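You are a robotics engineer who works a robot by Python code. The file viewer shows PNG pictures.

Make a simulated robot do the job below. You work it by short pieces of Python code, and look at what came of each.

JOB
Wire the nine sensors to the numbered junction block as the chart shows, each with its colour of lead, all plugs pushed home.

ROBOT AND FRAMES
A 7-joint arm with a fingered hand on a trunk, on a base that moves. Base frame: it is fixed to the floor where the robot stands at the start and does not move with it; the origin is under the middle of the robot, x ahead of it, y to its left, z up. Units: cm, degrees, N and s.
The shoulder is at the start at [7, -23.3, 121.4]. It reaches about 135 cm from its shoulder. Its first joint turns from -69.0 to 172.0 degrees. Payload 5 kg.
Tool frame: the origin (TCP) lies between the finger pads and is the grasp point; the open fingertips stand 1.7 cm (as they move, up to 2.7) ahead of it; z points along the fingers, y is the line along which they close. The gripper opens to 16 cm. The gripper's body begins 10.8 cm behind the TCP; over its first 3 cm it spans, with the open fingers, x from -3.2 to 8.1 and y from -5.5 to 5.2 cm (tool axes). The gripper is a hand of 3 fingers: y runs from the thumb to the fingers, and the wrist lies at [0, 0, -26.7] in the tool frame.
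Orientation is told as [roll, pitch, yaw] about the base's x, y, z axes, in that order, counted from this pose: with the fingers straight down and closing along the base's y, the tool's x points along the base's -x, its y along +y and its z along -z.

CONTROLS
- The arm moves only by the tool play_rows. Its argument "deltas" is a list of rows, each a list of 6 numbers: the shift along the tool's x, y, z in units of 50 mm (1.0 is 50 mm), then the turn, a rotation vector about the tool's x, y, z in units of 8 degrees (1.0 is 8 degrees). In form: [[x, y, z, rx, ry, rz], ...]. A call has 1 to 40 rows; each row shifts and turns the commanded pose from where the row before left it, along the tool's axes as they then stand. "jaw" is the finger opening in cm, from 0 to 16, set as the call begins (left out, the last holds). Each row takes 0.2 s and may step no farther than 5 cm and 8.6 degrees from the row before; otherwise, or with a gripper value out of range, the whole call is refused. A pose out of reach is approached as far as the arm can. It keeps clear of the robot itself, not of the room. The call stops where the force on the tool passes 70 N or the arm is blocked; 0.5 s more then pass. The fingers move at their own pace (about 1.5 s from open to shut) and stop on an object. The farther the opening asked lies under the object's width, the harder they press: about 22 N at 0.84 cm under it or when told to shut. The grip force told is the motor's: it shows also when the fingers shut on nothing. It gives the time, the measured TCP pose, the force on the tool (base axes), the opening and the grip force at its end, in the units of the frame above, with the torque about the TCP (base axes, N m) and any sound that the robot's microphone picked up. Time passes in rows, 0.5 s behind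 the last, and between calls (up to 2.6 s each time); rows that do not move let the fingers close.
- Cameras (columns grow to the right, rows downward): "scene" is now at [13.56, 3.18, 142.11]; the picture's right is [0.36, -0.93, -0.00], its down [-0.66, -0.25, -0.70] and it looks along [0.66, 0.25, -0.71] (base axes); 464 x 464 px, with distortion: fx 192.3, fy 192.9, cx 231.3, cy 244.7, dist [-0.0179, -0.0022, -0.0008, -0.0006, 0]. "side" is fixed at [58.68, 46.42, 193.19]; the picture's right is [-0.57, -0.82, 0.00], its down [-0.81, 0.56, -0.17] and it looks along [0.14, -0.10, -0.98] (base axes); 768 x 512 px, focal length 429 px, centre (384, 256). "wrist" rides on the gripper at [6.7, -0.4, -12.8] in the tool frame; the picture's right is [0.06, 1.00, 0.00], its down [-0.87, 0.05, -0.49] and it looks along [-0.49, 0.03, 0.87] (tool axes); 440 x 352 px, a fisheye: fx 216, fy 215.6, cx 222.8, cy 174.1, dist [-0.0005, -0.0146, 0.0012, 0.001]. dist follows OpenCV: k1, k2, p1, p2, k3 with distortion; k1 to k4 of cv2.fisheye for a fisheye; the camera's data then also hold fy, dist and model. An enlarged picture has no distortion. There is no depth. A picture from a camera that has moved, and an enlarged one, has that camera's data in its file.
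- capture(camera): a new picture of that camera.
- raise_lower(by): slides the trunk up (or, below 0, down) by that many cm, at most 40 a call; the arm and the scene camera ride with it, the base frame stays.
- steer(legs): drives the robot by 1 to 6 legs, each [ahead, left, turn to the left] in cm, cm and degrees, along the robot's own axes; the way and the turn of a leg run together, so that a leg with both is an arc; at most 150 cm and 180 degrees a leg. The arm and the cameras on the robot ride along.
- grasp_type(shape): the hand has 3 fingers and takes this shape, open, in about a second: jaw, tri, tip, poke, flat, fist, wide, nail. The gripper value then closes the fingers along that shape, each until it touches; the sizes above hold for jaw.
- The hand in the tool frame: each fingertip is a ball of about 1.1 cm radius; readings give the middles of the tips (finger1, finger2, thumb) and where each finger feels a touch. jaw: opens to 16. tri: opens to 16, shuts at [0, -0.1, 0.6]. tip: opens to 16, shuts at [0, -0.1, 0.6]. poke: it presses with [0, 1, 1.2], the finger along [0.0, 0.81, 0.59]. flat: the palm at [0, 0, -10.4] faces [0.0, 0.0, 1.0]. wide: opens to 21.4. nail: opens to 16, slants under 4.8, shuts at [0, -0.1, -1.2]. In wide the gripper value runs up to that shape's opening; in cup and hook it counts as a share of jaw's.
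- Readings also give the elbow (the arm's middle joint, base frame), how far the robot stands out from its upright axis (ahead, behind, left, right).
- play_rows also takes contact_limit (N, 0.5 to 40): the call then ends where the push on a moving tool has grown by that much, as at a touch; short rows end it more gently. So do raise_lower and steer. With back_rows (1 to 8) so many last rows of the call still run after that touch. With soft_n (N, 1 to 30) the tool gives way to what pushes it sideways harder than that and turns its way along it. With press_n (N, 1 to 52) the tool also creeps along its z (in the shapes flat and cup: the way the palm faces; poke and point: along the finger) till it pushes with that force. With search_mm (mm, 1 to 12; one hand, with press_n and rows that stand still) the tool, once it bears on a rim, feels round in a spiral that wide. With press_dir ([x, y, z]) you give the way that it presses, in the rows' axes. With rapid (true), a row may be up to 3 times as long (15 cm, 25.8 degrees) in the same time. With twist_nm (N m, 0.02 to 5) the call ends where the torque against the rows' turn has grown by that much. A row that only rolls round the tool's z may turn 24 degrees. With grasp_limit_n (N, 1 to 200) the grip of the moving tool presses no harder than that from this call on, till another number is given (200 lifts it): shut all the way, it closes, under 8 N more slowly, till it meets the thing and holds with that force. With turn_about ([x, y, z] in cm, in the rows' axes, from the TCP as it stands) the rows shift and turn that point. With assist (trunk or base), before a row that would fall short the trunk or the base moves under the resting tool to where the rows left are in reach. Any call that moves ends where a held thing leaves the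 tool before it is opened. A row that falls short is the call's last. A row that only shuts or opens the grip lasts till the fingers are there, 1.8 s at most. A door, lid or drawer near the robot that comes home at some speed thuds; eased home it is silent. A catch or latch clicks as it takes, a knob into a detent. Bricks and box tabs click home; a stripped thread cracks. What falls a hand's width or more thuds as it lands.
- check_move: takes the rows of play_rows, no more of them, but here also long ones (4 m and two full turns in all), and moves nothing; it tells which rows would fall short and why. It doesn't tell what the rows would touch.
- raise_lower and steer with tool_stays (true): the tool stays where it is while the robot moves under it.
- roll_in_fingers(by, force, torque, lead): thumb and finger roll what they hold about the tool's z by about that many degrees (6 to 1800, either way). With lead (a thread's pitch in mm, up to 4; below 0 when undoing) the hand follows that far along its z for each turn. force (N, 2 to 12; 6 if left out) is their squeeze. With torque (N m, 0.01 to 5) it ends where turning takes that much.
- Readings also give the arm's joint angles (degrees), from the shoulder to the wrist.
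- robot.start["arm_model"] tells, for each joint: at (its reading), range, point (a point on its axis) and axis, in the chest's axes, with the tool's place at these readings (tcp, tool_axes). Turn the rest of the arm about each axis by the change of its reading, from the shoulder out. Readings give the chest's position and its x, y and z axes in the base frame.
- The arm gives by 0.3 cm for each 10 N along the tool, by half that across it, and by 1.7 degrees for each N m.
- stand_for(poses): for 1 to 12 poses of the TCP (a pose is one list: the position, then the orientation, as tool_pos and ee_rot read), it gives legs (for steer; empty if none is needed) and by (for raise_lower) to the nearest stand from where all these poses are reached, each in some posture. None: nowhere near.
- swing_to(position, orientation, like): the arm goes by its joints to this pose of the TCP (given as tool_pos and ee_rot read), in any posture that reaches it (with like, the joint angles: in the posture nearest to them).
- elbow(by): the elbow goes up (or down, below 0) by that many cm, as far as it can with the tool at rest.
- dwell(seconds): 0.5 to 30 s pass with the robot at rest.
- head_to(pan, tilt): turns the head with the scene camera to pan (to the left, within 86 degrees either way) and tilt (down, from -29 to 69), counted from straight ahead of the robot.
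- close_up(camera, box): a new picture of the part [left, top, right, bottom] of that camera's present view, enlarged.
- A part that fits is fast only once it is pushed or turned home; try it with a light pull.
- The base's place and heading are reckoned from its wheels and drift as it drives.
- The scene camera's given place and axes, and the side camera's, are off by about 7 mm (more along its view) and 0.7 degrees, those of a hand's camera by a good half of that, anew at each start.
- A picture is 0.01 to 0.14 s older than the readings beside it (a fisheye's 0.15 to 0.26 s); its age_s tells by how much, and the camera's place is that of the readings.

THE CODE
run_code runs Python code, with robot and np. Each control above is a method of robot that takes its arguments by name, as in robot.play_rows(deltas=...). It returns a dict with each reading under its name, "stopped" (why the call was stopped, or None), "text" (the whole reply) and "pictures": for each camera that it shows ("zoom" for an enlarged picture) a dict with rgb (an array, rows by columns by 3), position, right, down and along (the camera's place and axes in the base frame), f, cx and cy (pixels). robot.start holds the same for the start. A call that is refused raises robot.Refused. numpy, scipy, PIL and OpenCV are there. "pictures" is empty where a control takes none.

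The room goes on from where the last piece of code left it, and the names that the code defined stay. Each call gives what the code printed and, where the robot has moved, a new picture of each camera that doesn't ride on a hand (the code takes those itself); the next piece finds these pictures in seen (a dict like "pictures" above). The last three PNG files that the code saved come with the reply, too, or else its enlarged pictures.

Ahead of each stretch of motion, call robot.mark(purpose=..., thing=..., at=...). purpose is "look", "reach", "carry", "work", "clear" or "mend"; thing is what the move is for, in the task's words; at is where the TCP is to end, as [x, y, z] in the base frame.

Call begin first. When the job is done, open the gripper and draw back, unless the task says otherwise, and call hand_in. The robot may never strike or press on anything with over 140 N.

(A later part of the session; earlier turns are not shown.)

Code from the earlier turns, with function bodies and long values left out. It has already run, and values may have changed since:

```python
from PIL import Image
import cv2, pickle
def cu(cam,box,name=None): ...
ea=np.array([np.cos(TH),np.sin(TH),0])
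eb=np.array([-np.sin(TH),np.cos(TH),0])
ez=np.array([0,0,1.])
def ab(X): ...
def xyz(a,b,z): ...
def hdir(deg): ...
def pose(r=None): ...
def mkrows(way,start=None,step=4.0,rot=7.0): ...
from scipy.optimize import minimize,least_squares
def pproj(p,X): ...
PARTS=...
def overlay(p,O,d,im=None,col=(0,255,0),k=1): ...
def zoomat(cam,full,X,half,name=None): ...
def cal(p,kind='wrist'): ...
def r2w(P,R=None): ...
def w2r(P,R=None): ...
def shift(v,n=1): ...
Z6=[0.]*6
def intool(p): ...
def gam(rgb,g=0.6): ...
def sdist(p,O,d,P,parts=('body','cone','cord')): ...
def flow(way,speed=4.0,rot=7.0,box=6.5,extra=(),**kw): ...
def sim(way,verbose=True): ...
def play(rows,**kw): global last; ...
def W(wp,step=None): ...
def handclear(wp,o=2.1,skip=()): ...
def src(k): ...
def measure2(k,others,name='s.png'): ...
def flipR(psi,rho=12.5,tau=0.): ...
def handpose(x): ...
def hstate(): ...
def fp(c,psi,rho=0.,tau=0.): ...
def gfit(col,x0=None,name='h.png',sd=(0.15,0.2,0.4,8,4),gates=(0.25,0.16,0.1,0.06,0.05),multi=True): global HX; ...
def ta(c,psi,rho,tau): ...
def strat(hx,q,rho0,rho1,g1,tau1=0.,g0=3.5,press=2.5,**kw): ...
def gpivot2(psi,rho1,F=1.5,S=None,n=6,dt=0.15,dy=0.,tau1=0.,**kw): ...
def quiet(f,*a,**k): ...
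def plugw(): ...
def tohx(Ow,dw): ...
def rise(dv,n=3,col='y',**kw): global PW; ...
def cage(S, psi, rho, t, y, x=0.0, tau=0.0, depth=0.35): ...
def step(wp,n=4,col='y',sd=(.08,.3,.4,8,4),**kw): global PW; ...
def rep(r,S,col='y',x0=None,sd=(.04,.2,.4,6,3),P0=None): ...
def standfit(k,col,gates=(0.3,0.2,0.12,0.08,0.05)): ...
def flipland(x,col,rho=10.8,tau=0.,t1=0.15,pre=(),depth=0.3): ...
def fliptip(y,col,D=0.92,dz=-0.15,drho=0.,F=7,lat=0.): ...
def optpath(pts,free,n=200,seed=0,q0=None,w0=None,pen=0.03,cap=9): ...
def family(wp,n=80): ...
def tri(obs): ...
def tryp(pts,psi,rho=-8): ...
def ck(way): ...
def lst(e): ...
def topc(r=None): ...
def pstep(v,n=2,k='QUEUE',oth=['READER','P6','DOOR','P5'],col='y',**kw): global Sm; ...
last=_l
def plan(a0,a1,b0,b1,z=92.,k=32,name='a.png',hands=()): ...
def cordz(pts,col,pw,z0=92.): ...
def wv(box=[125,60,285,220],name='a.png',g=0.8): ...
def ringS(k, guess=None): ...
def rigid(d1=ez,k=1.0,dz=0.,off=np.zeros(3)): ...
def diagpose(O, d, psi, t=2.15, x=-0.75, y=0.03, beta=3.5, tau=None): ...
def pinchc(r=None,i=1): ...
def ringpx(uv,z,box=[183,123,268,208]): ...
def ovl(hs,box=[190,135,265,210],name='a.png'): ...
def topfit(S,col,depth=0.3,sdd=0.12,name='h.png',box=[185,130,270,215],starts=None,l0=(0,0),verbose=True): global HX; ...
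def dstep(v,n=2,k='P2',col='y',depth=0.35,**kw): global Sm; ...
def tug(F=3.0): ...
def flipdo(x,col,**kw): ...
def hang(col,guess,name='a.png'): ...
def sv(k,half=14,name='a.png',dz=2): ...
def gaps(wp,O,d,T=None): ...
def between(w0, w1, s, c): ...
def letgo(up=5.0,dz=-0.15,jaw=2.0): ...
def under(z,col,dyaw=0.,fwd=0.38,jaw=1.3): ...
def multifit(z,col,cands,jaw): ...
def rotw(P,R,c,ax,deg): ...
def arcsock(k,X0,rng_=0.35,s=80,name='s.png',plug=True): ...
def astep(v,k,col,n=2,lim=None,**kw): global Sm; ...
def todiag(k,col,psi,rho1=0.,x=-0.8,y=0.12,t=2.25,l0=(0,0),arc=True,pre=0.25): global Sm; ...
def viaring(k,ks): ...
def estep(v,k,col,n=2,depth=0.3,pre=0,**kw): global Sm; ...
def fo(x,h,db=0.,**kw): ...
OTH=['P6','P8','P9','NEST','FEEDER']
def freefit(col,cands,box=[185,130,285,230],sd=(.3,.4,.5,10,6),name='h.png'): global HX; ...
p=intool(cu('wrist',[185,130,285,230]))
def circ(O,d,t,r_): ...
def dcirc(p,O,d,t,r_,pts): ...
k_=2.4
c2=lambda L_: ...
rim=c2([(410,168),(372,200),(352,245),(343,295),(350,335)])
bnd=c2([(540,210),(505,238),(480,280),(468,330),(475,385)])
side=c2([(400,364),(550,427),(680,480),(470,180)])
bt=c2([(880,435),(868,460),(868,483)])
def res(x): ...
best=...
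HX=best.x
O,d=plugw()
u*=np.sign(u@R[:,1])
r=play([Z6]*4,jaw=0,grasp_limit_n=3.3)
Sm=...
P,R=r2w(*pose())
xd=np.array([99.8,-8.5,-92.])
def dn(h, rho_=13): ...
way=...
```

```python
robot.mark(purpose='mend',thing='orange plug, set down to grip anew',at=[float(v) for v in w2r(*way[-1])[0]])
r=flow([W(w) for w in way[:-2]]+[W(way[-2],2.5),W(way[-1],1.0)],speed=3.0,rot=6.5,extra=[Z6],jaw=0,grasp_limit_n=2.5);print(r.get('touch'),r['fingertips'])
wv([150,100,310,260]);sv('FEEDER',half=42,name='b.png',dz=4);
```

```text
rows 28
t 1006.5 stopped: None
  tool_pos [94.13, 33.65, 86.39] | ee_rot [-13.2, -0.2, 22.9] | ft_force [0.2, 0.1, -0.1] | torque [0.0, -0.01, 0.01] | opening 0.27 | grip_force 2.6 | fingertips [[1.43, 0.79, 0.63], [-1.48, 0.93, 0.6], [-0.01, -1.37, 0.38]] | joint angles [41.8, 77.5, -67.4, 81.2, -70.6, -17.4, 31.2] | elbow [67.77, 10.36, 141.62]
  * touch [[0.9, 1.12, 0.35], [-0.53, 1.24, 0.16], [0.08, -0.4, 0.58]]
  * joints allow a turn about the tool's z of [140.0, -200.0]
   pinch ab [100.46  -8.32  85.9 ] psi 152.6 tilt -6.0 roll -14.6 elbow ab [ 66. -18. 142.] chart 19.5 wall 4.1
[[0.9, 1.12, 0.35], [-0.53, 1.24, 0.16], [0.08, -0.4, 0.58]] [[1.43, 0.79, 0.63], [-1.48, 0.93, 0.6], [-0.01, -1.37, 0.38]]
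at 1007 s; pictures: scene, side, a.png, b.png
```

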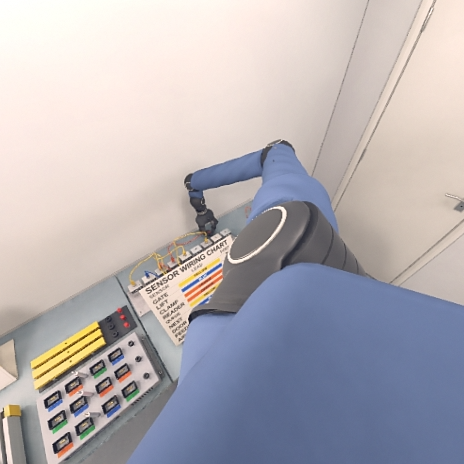

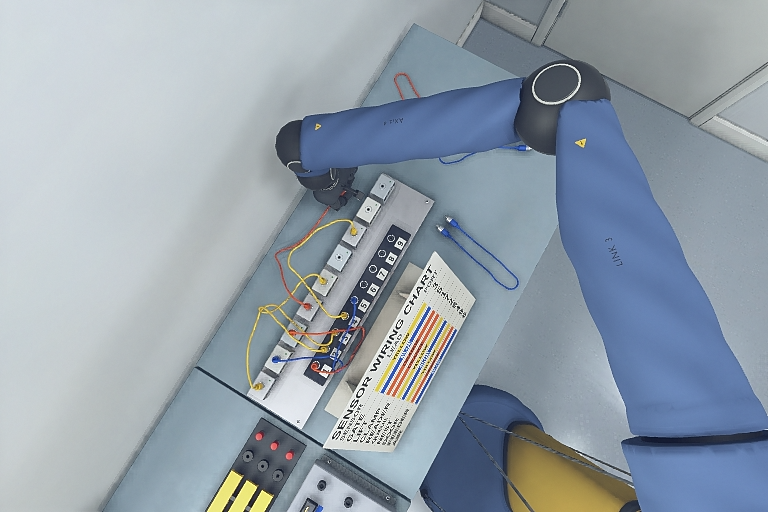

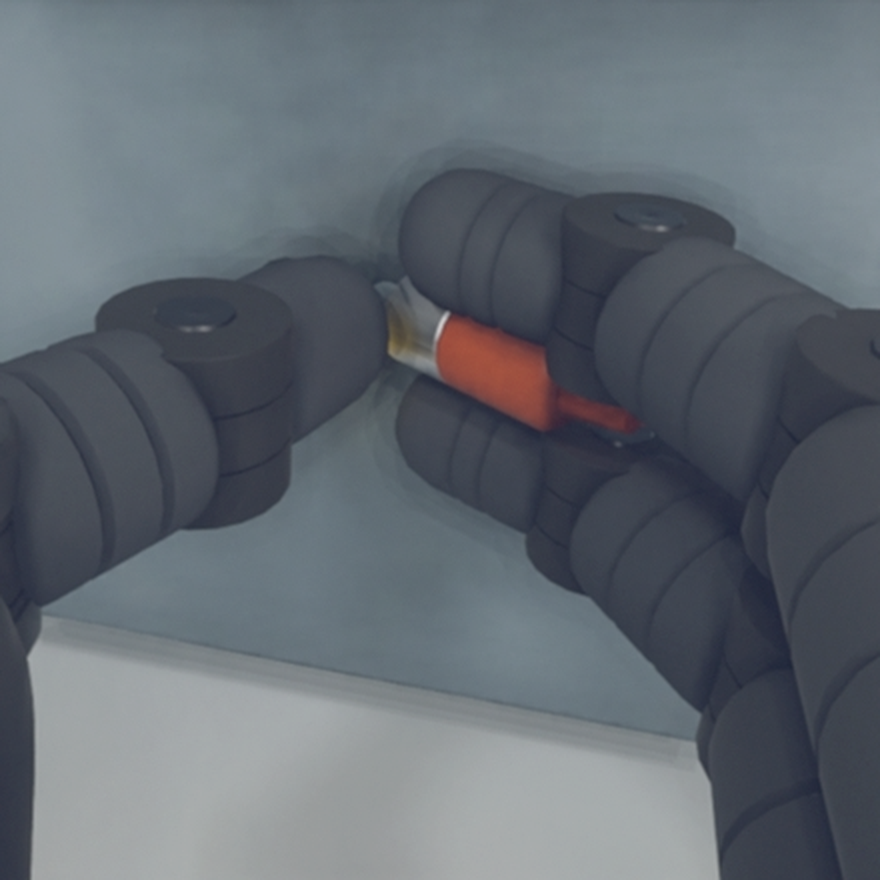

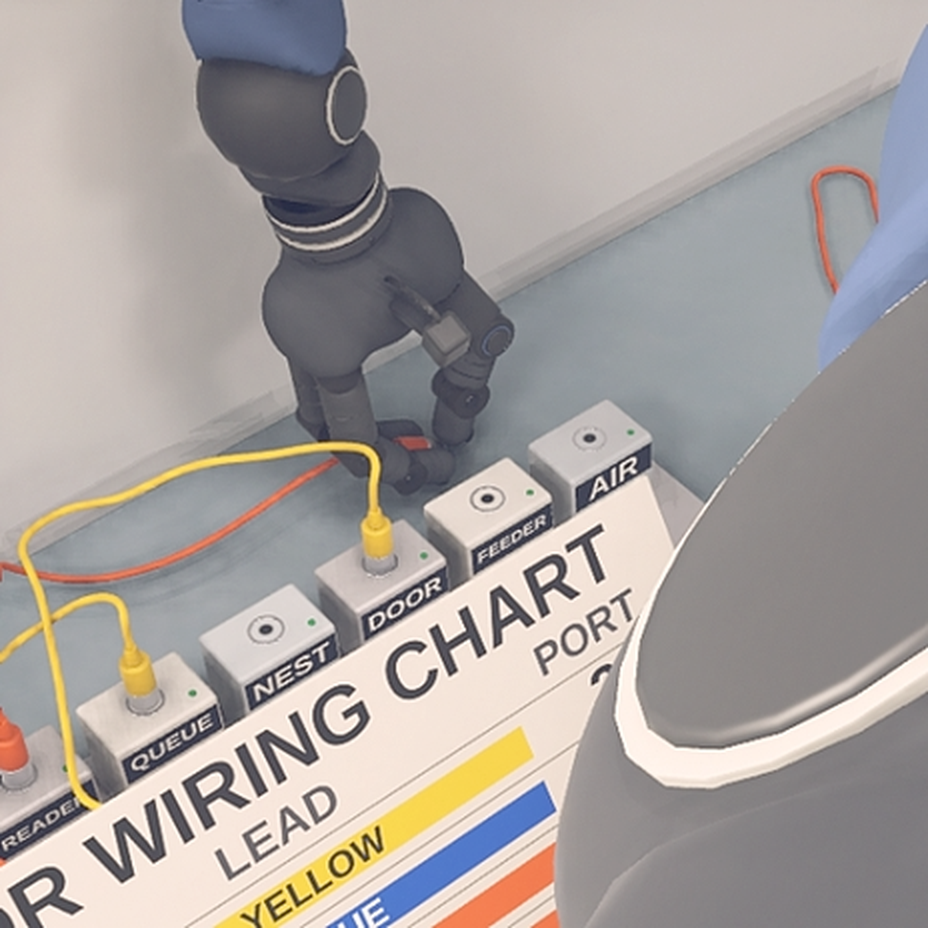

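```python
r=play(shift(-0.3*ez+0.5*hdir(xd[2]),1)+shift(0.5*hdir(xd[2]),1)+[Z6]*2,jaw=7);print(r['ft_force'],r['fingertips'],r.get('touch'),r.get('heard'))
wv([150,70,350,270]);sv('FEEDER',half=30,name='b.png',dz=2);
```

```text
[1.0, -4.6, 15.1] [[1.48, 4.92, 0.35], [-1.49, 4.76, 0.4], [-0.05, -4.66, 0.49]] [[1.69, 5.01, 1.42], [-1.18, 4.95, 1.3], None] None
at 1008 s; pictures: scene, side, a.png, b.png
```

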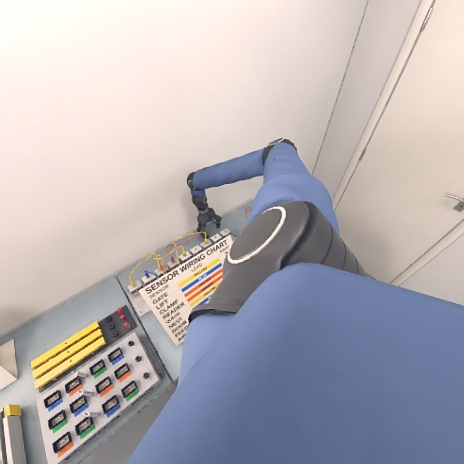

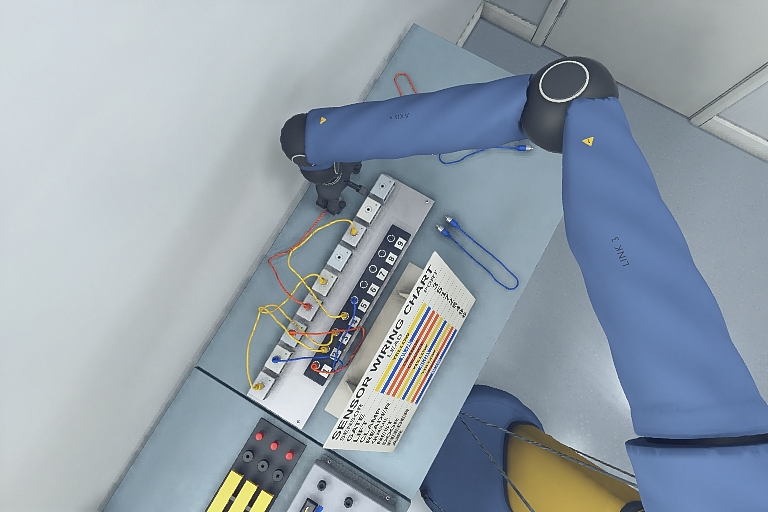

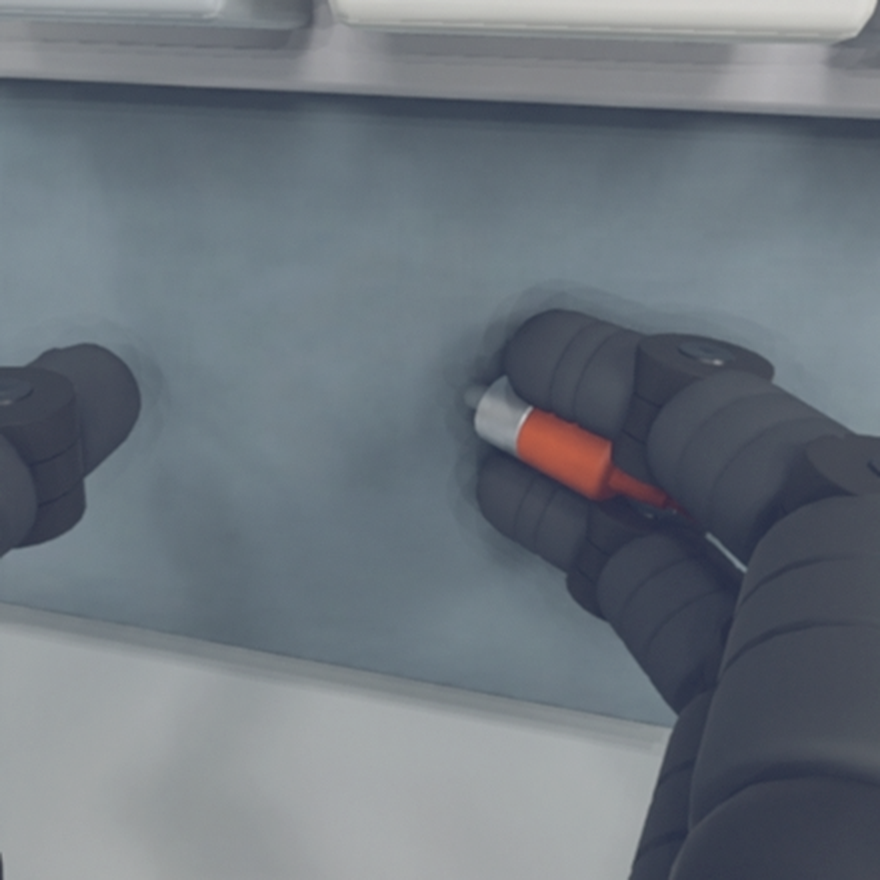

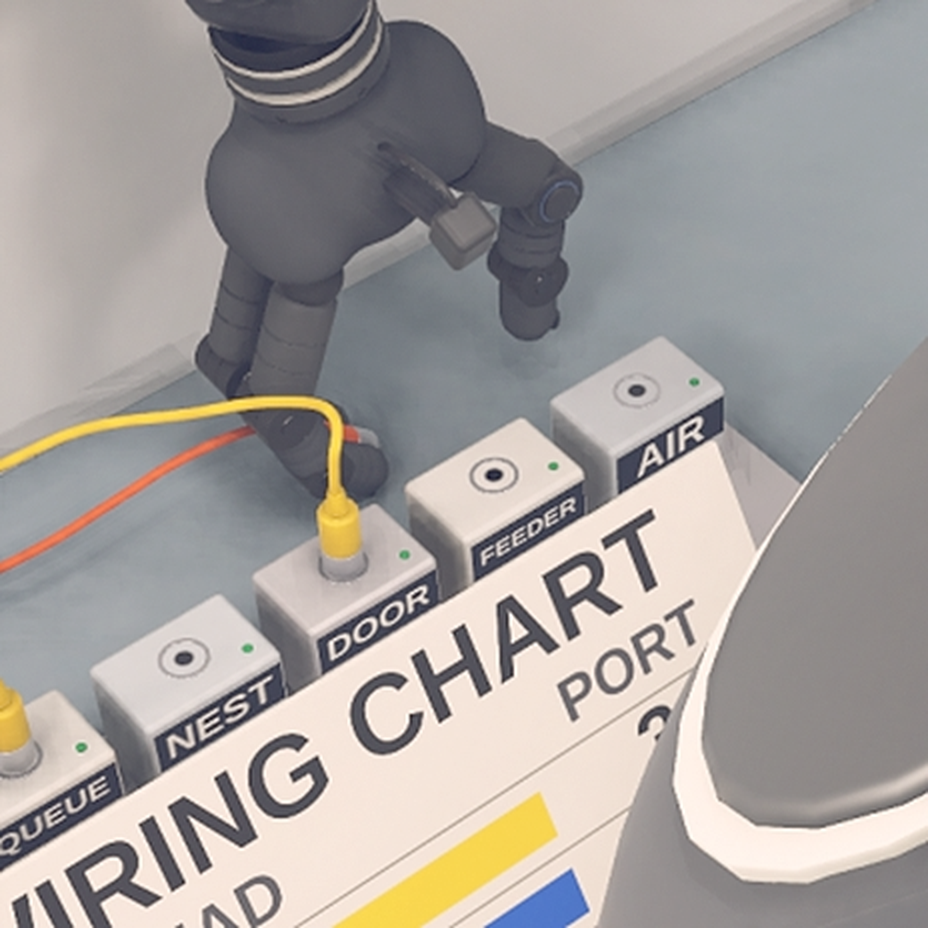

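```python
r=play(shift(0.62*ez,1)+[Z6]*2);print(r['mean force'],r['fingertips'],r.get('touch'))
p=intool(cu('wrist',[240,135,320,215]));im=cv2.resize(gam(p['rgb'],0.6),None,fx=2.4,fy=2.4,interpolation=cv2.INTER_CUBIC)
for g_ in range(0,im.shape[0],100):
    for h_ in range(0,im.shape[1],100): cv2.circle(im,(h_,g_),2,(255,0,255),-1)
Image.fromarray(im).save('a.png');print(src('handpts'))
```

```text
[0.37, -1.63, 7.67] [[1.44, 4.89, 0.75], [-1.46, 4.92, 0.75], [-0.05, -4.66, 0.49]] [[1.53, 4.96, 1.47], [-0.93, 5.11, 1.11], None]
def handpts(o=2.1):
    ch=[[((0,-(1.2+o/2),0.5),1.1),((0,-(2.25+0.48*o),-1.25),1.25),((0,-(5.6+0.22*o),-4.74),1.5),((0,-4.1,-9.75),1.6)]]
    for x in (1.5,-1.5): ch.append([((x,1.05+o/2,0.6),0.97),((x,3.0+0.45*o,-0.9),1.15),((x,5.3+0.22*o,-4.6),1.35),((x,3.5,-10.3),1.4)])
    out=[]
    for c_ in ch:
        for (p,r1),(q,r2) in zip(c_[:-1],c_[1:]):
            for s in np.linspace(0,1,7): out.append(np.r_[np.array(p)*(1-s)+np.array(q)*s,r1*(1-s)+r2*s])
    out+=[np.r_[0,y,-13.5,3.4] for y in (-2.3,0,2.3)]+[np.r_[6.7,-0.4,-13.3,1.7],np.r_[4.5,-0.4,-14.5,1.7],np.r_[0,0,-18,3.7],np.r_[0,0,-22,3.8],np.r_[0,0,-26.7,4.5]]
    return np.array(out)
at 1009 s; pictures: scene, side, a.png
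```

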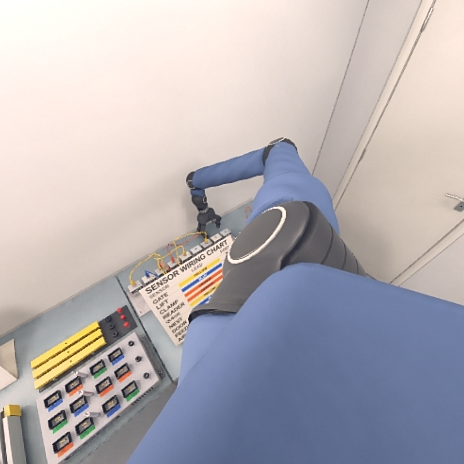

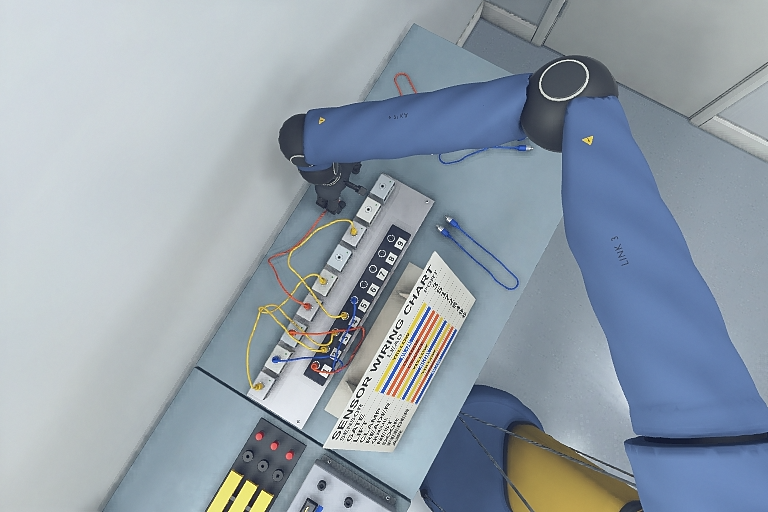

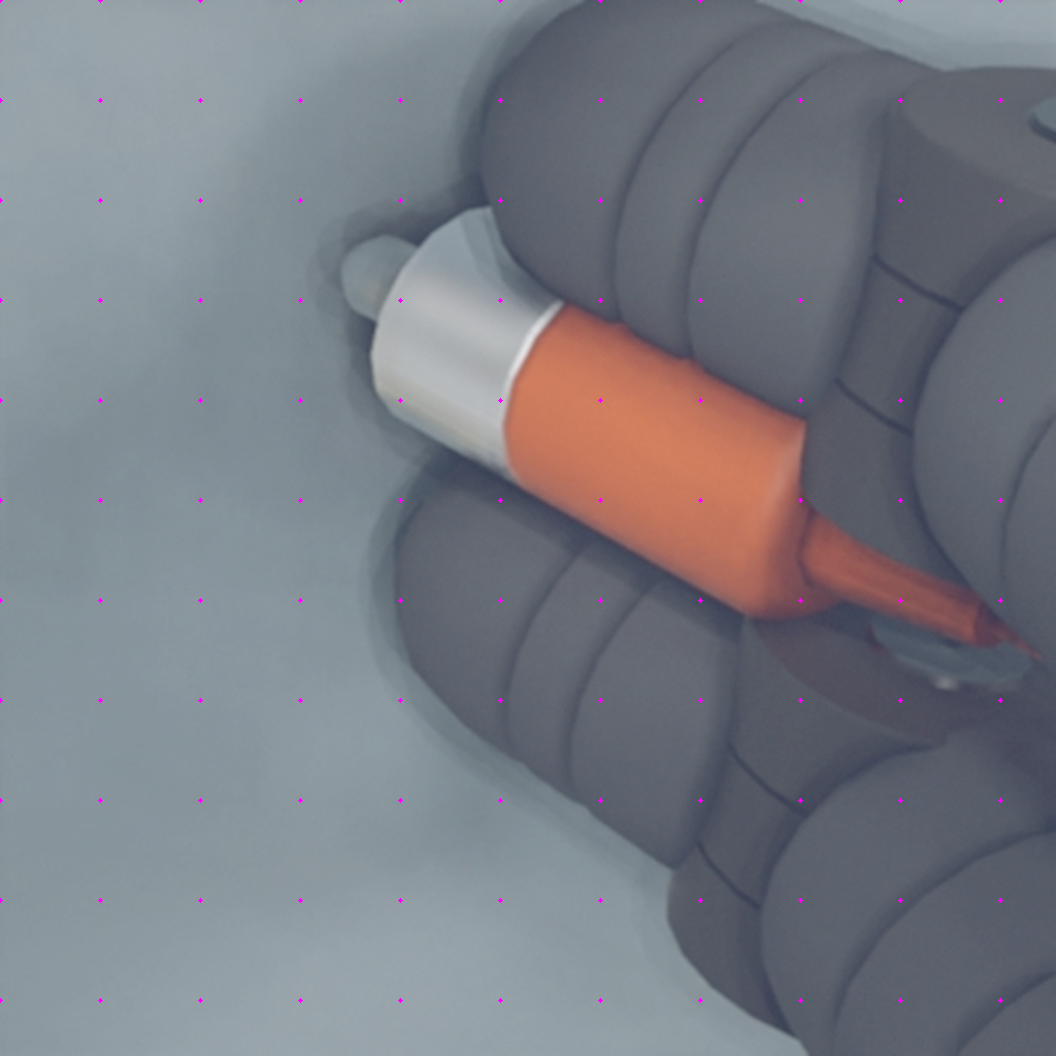

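```python
def manfit(p,rim,bnd,side,bt,k_,starts):
    global HX
    c2=lambda L_:(np.array(L_,float)+.5)/k_-.5
    rim,bnd,side,bt=[c2(v) for v in (rim,bnd,side,bt)]
    def res(x):
        O,d=handpose(x);D=sdist(p,O,d,side,('body','sleeve')).min(0)
        return np.r_[dcirc(p,O,d,0,0.74,rim),dcirc(p,O,d,1.1,0.74,bnd),D,0.7*dcirc(p,O,d,4.0,0.29,bt),x[0]/0.04]
    best=min((least_squares(res,s_,x_scale=[.1,.1,.1,3,3]) for s_ in starts),key=lambda s:s.cost);HX=best.x;P,R=r2w(*pose());O,d=plugw()
    u=np.cross(R[:,0],d);u*=np.sign(u@R[:,1]);print(HX,'cost %.1f'%best.cost,'face',ab(O),'pin ball z %.2f'%(O-0.65*d)[2],'tip angle %.1f'%np.degrees(np.arcsin(d[2])),gaps((P,R),O,d),'behind',[round((P+R@np.array(t)-O)@u,2) for t in last['fingertips']])
    Image.fromarray(overlay(dict(p,rgb=gam(p['rgb'],0.6)),*handpose(HX),k=2)).save('h.png')
manfit(p,[(480,207),(420,243),(385,300),(371,355),(388,408)],[(565,303),(527,345),(507,400),(505,440),(518,482)],[(450,443),(600,528),(740,608)],[(975,622),(978,640)],2.4,[[0,y_,s_,a_,0] for y_ in (4.3,5) for s_ in (0.8,1.5) for a_ in (42,55)])
P,R=r2w(*pose());print([ab(P+R@np.array(t)) for t in last['fingertips']])
```

```text
[ 0.04  4.93  1.27 35.16  0.19] cost 4.8 face [100.14  -5.22  84.57] pin ball z 84.14 tip angle 42.0 (array([-0.23, -0.13,  6.13]), array([ 1.12,  1.14, -4.16])) behind [0.05, 0.08, -7.91]
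[array([98.77, -4.3 , 85.28]), array([101.67,  -4.37,  85.29]), array([ 99.93, -13.6 ,  87.65])]
at 1009 s; pictures: h.png
```

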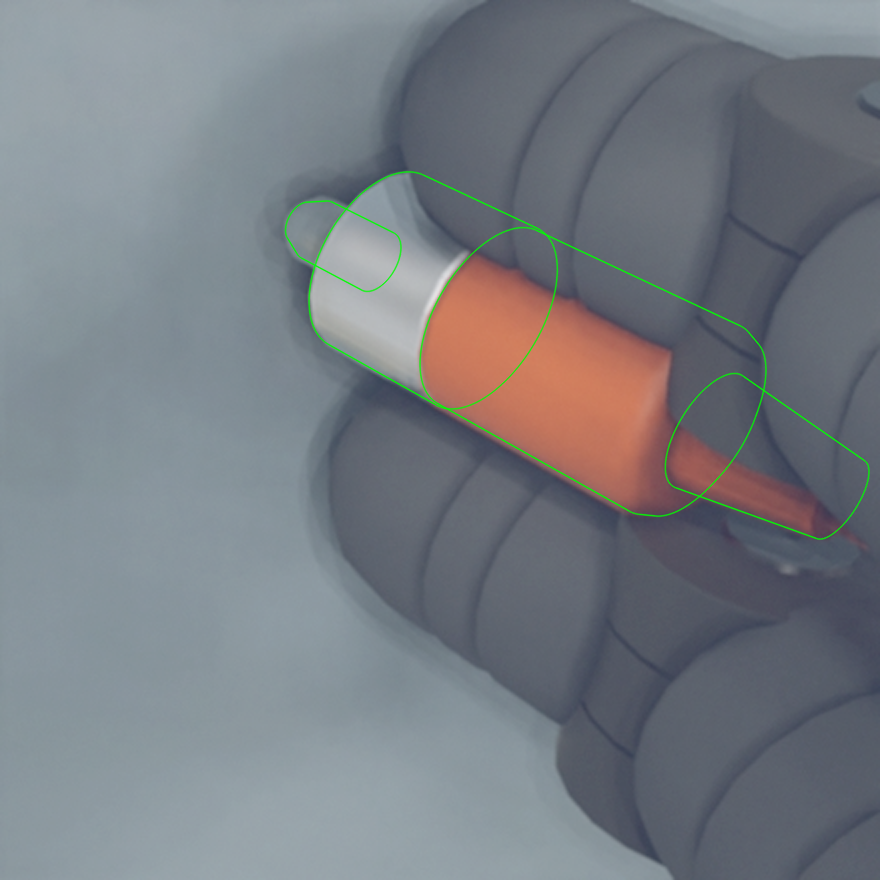

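```python
P,R=r2w(*pose());T=np.array(last['fingertips']);c=P+R@(T[0]+T[1])/2;ax=hdir(xd[2]-90)
ws=[]
for s in (0.5,1):
    w=rotw(P,R,c,ax,-10*s);ws.append((w[0]+(0.5 if s<1 else 0.55)*ez,w[1]))
print(handclear(ws[-1],7),handclear(ws[-1],12),sim(ws[-1:]))
r=play(mkrows([W(w) for w in ws],rot=5.5)+[Z6]*2);print(r['mean force'],r.get('touch'));P,R=r2w(*pose());print([ab(P+R@np.array(t)) for t in last['fingertips']])
```

```text
[100.  -9.  87.] [ 39.  81. -66.  79. -63.  -5.  26.] m 17 chart 20.7 wall 4.5
sens 4.2 block 13.1 wall 6.9 table 1.1 plug 6.2 DOOR sens 4.2 block 13.2 wall 6.9 table 0.9 plug 5.8 DOOR (17.21475805007124, 20.720460650656623, 4.481366627963013, 0.005704075873637275)
[-0.04, 0.72, -0.49] [[0.8, 4.7, 0.15], [-0.57, 4.78, -0.02], None]
[array([98.51, -4.87, 85.63]), array([101.52,  -4.9 ,  85.7 ]), array([ 99.82, -13.96,  86.31])]
at 1010 s; pictures: scene, side
```

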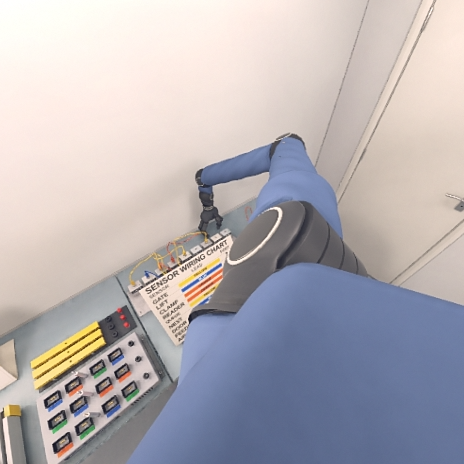

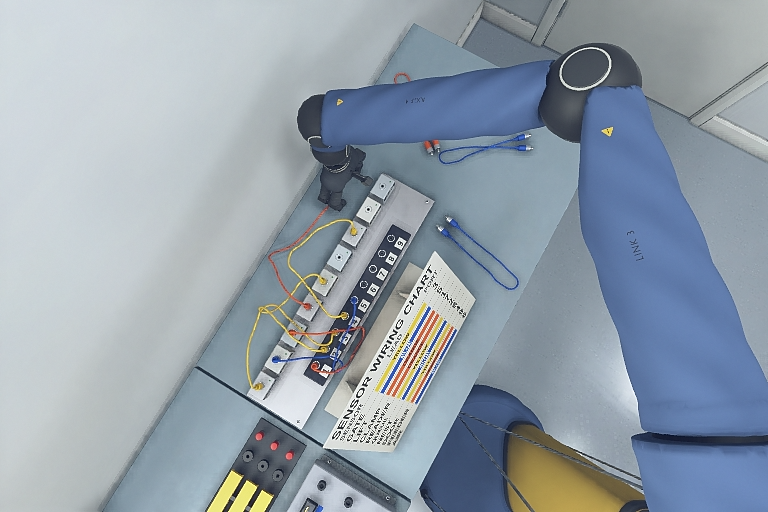

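```python
r=play(shift(-0.2*ez,1)+[Z6]*3,jaw=12);print(r['mean force'],r.get('touch'),r['fingertips']);P,R=r2w(*pose());print([ab(P+R@np.array(t)) for t in last['fingertips']])
p=intool(cu('wrist',[265,135,355,225]));im=cv2.resize(gam(p['rgb'],0.6),None,fx=2.4,fy=2.4,interpolation=cv2.INTER_CUBIC)
for g_ in range(0,im.shape[0],100):
    for h_ in range(0,im.shape[1],100): cv2.circle(im,(h_,g_),2,(255,0,255),-1)
Image.fromarray(im).save('a.png')
```

```text
[0.01, 0.25, -0.12] None [[1.48, 7.16, 0.58], [-1.45, 7.18, 0.59], [-0.07, -7.23, 0.51]]
[array([98.55, -2.07, 85.49]), array([101.48,  -2.14,  85.49]), array([ 99.65, -16.47,  86.42])]
at 1011 s; pictures: scene, side, a.png
```

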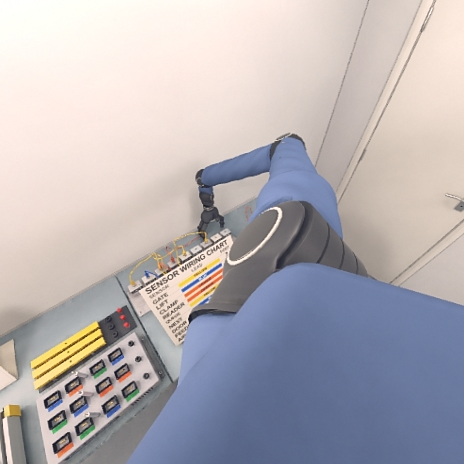

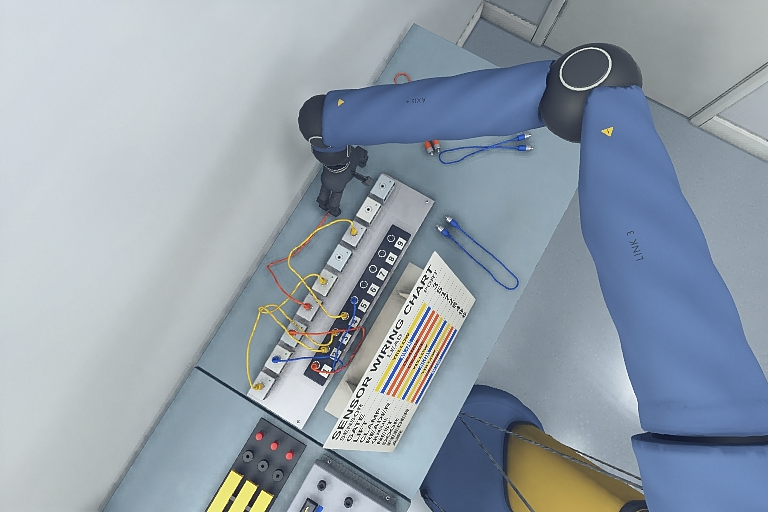

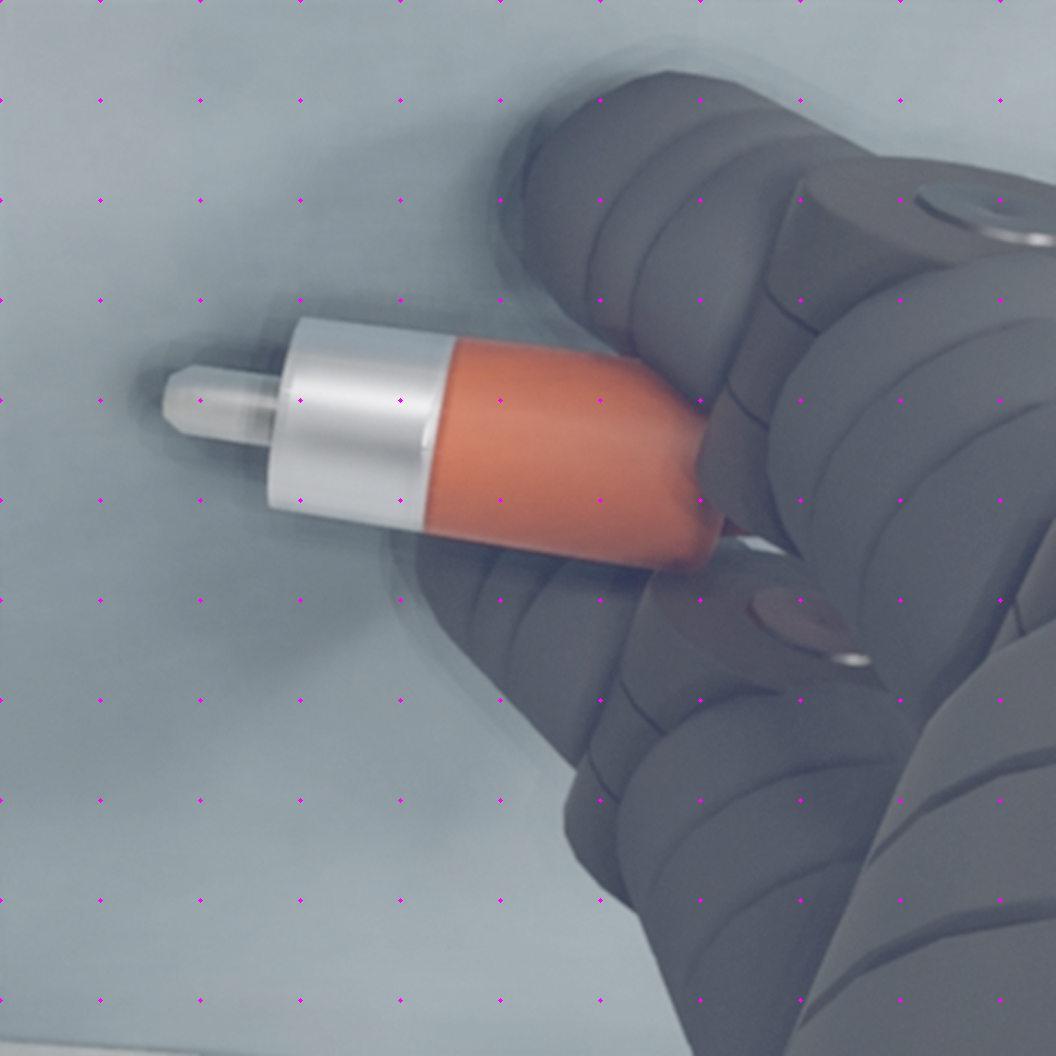

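```python
def manfit2(p,rim,bnd,side,k_,starts,xs=0.1):
    global HX
    c2=lambda L_:(np.array(L_,float)+.5)/k_-.5
    rim,bnd,side=[c2(v) for v in (rim,bnd,side)]
    def res(x):
        O,d=handpose(x);D=sdist(p,O,d,side,('body','sleeve')).min(0)
        return np.r_[dcirc(p,O,d,0,0.74,rim),dcirc(p,O,d,1.1,0.74,bnd),D,x[0]/xs]
    best=min((least_squares(res,s_,x_scale=[.1,.1,.1,3,3]) for s_ in starts),key=lambda s:s.cost);HX=best.x;P,R=r2w(*pose());O,d=plugw()
    u=np.cross(R[:,0],d);u*=np.sign(u@R[:,1]);print(HX,'cost %.1f'%best.cost,'face',ab(O),'pin ball z %.2f'%(O-0.65*d)[2],'tip angle %.1f'%np.degrees(np.arcsin(d[2])),'heading %.1f'%np.degrees(np.arctan2(-d@eb,-d@ea)),gaps((P,R),O,d),'behind',[round((P+R@np.array(t)-O)@u,2) for t in last['fingertips']])
    Image.fromarray(overlay(dict(p,rgb=gam(p['rgb'],0.6)),*handpose(HX),k=2)).save('h.png')
manfit2(p,[(303,320),(285,390),(272,450),(268,505)],[(457,338),(443,400),(432,470),(423,530)],[(380,328),(550,348),(350,518),(600,558)],2.4,[[0,y_,s_,a_,0] for y_ in (5.5,6.2) for s_ in (1.2,2) for a_ in (45,58)])
```

```text
[-0.21  4.01 -1.28 67.04 -5.54] cost 4.0 face [100.05  -4.06  86.09] pin ball z 85.87 tip angle 19.5 heading -85.9 (array([0.22, 0.32, 2.83]), array([  1.77,   1.5 , -11.54])) behind [1.2, 1.22, -4.45]
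at 1011 s; pictures: h.png
```

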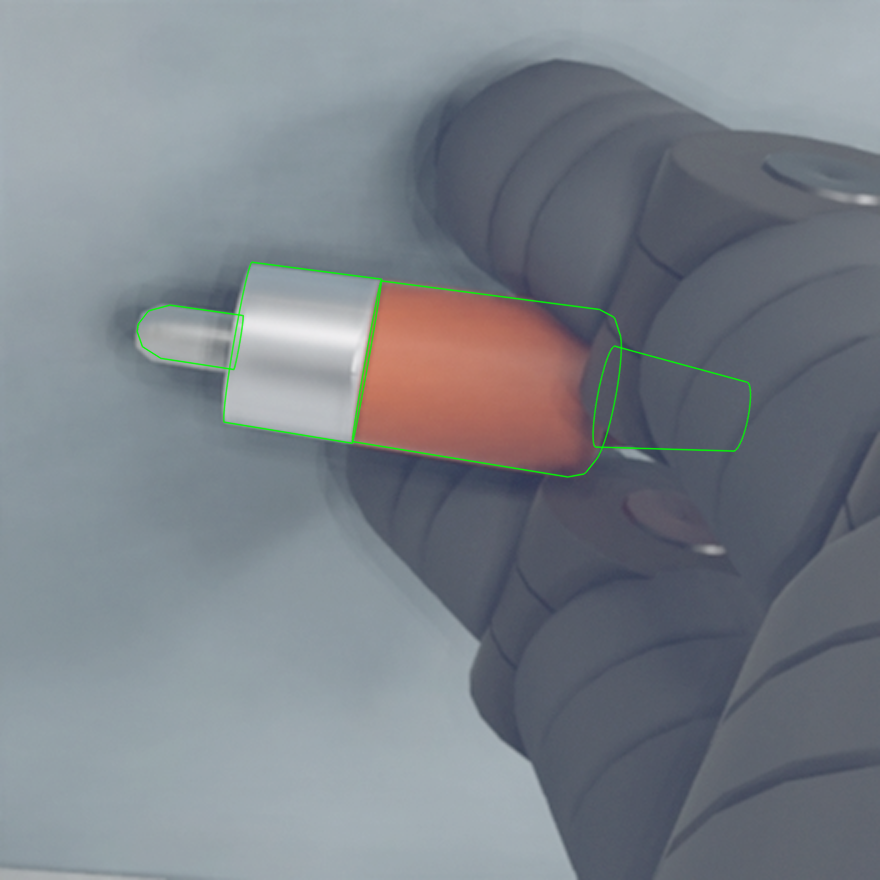

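```python
p=intool(cu('wrist',[265,135,385,255]));Image.fromarray(cv2.resize(gam(p['rgb'],0.6),None,fx=2,fy=2,interpolation=cv2.INTER_CUBIC)).save('a.png')
pc0=robot.capture(camera='scene')['pictures']['scene'];pc=cal(zoomat('scene',pc0,xyz(100,-3,86.5),13),'scene');Image.fromarray(cv2.resize(gam(pc['rgb'],0.6),None,fx=1.8,fy=1.8,interpolation=cv2.INTER_CUBIC)).save('b.png')
ps=cal(robot.capture(camera='side')['pictures']['side'],'side');pz=cal(zoomat('side',ps,xyz(100,-3,86.5),42),'side');Image.fromarray(gam(pz['rgb'],0.6)).save('c.png')
```

```text
at 1011 s; pictures: a.png, b.png, c.png
```

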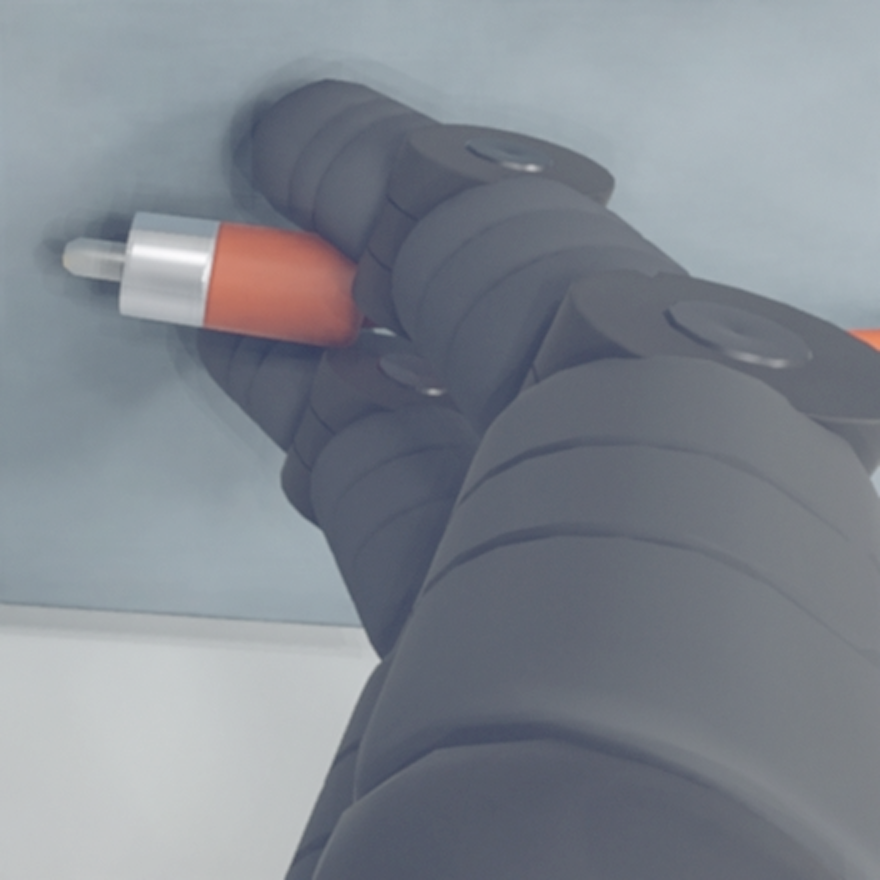

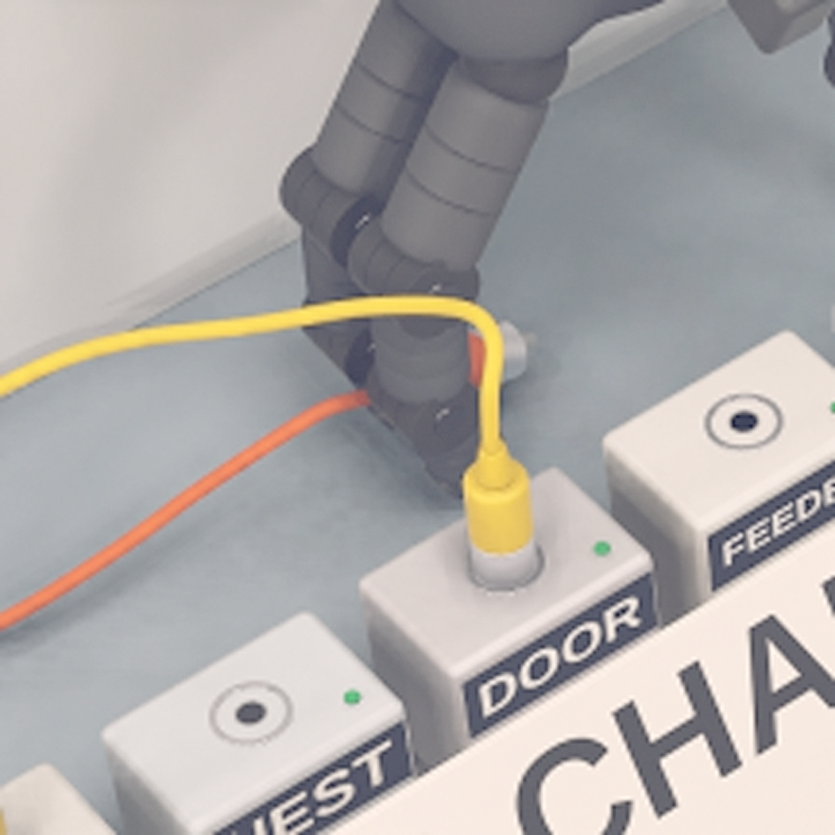

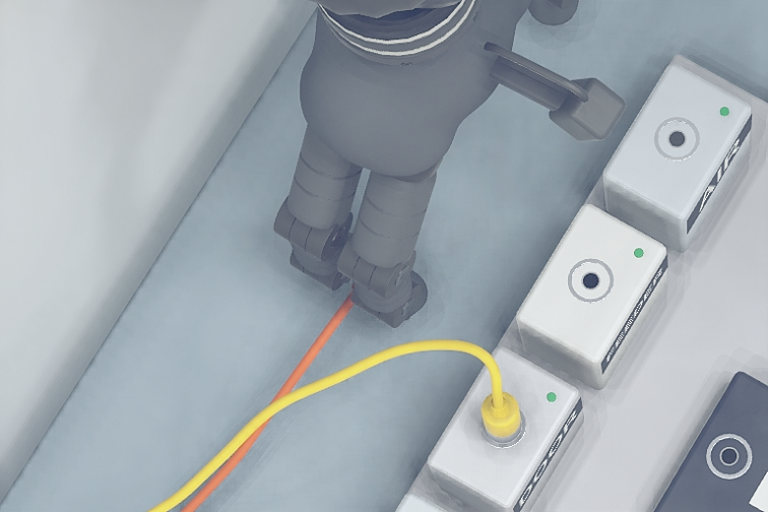

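```python
p=robot.capture(camera='wrist')['pictures']['wrist']
Image.fromarray(gam(p['rgb'],0.7)).resize((1100,880),Image.LANCZOS).save('a.png')
wv([200,100,340,240],'b.png',0.65)
pc0=robot.capture(camera='side')['pictures']['side'];pc=zoomat('side',pc0,xyz(100,0,86),45)
Image.fromarray(gam(pc['rgb'],0.75)).resize((900,900),Image.LANCZOS).save('c.png')
print(HX)
```

```text
[-0.21  4.01 -1.28 67.04 -5.54]
at 1011 s; pictures: a.png, b.png, c.png
```

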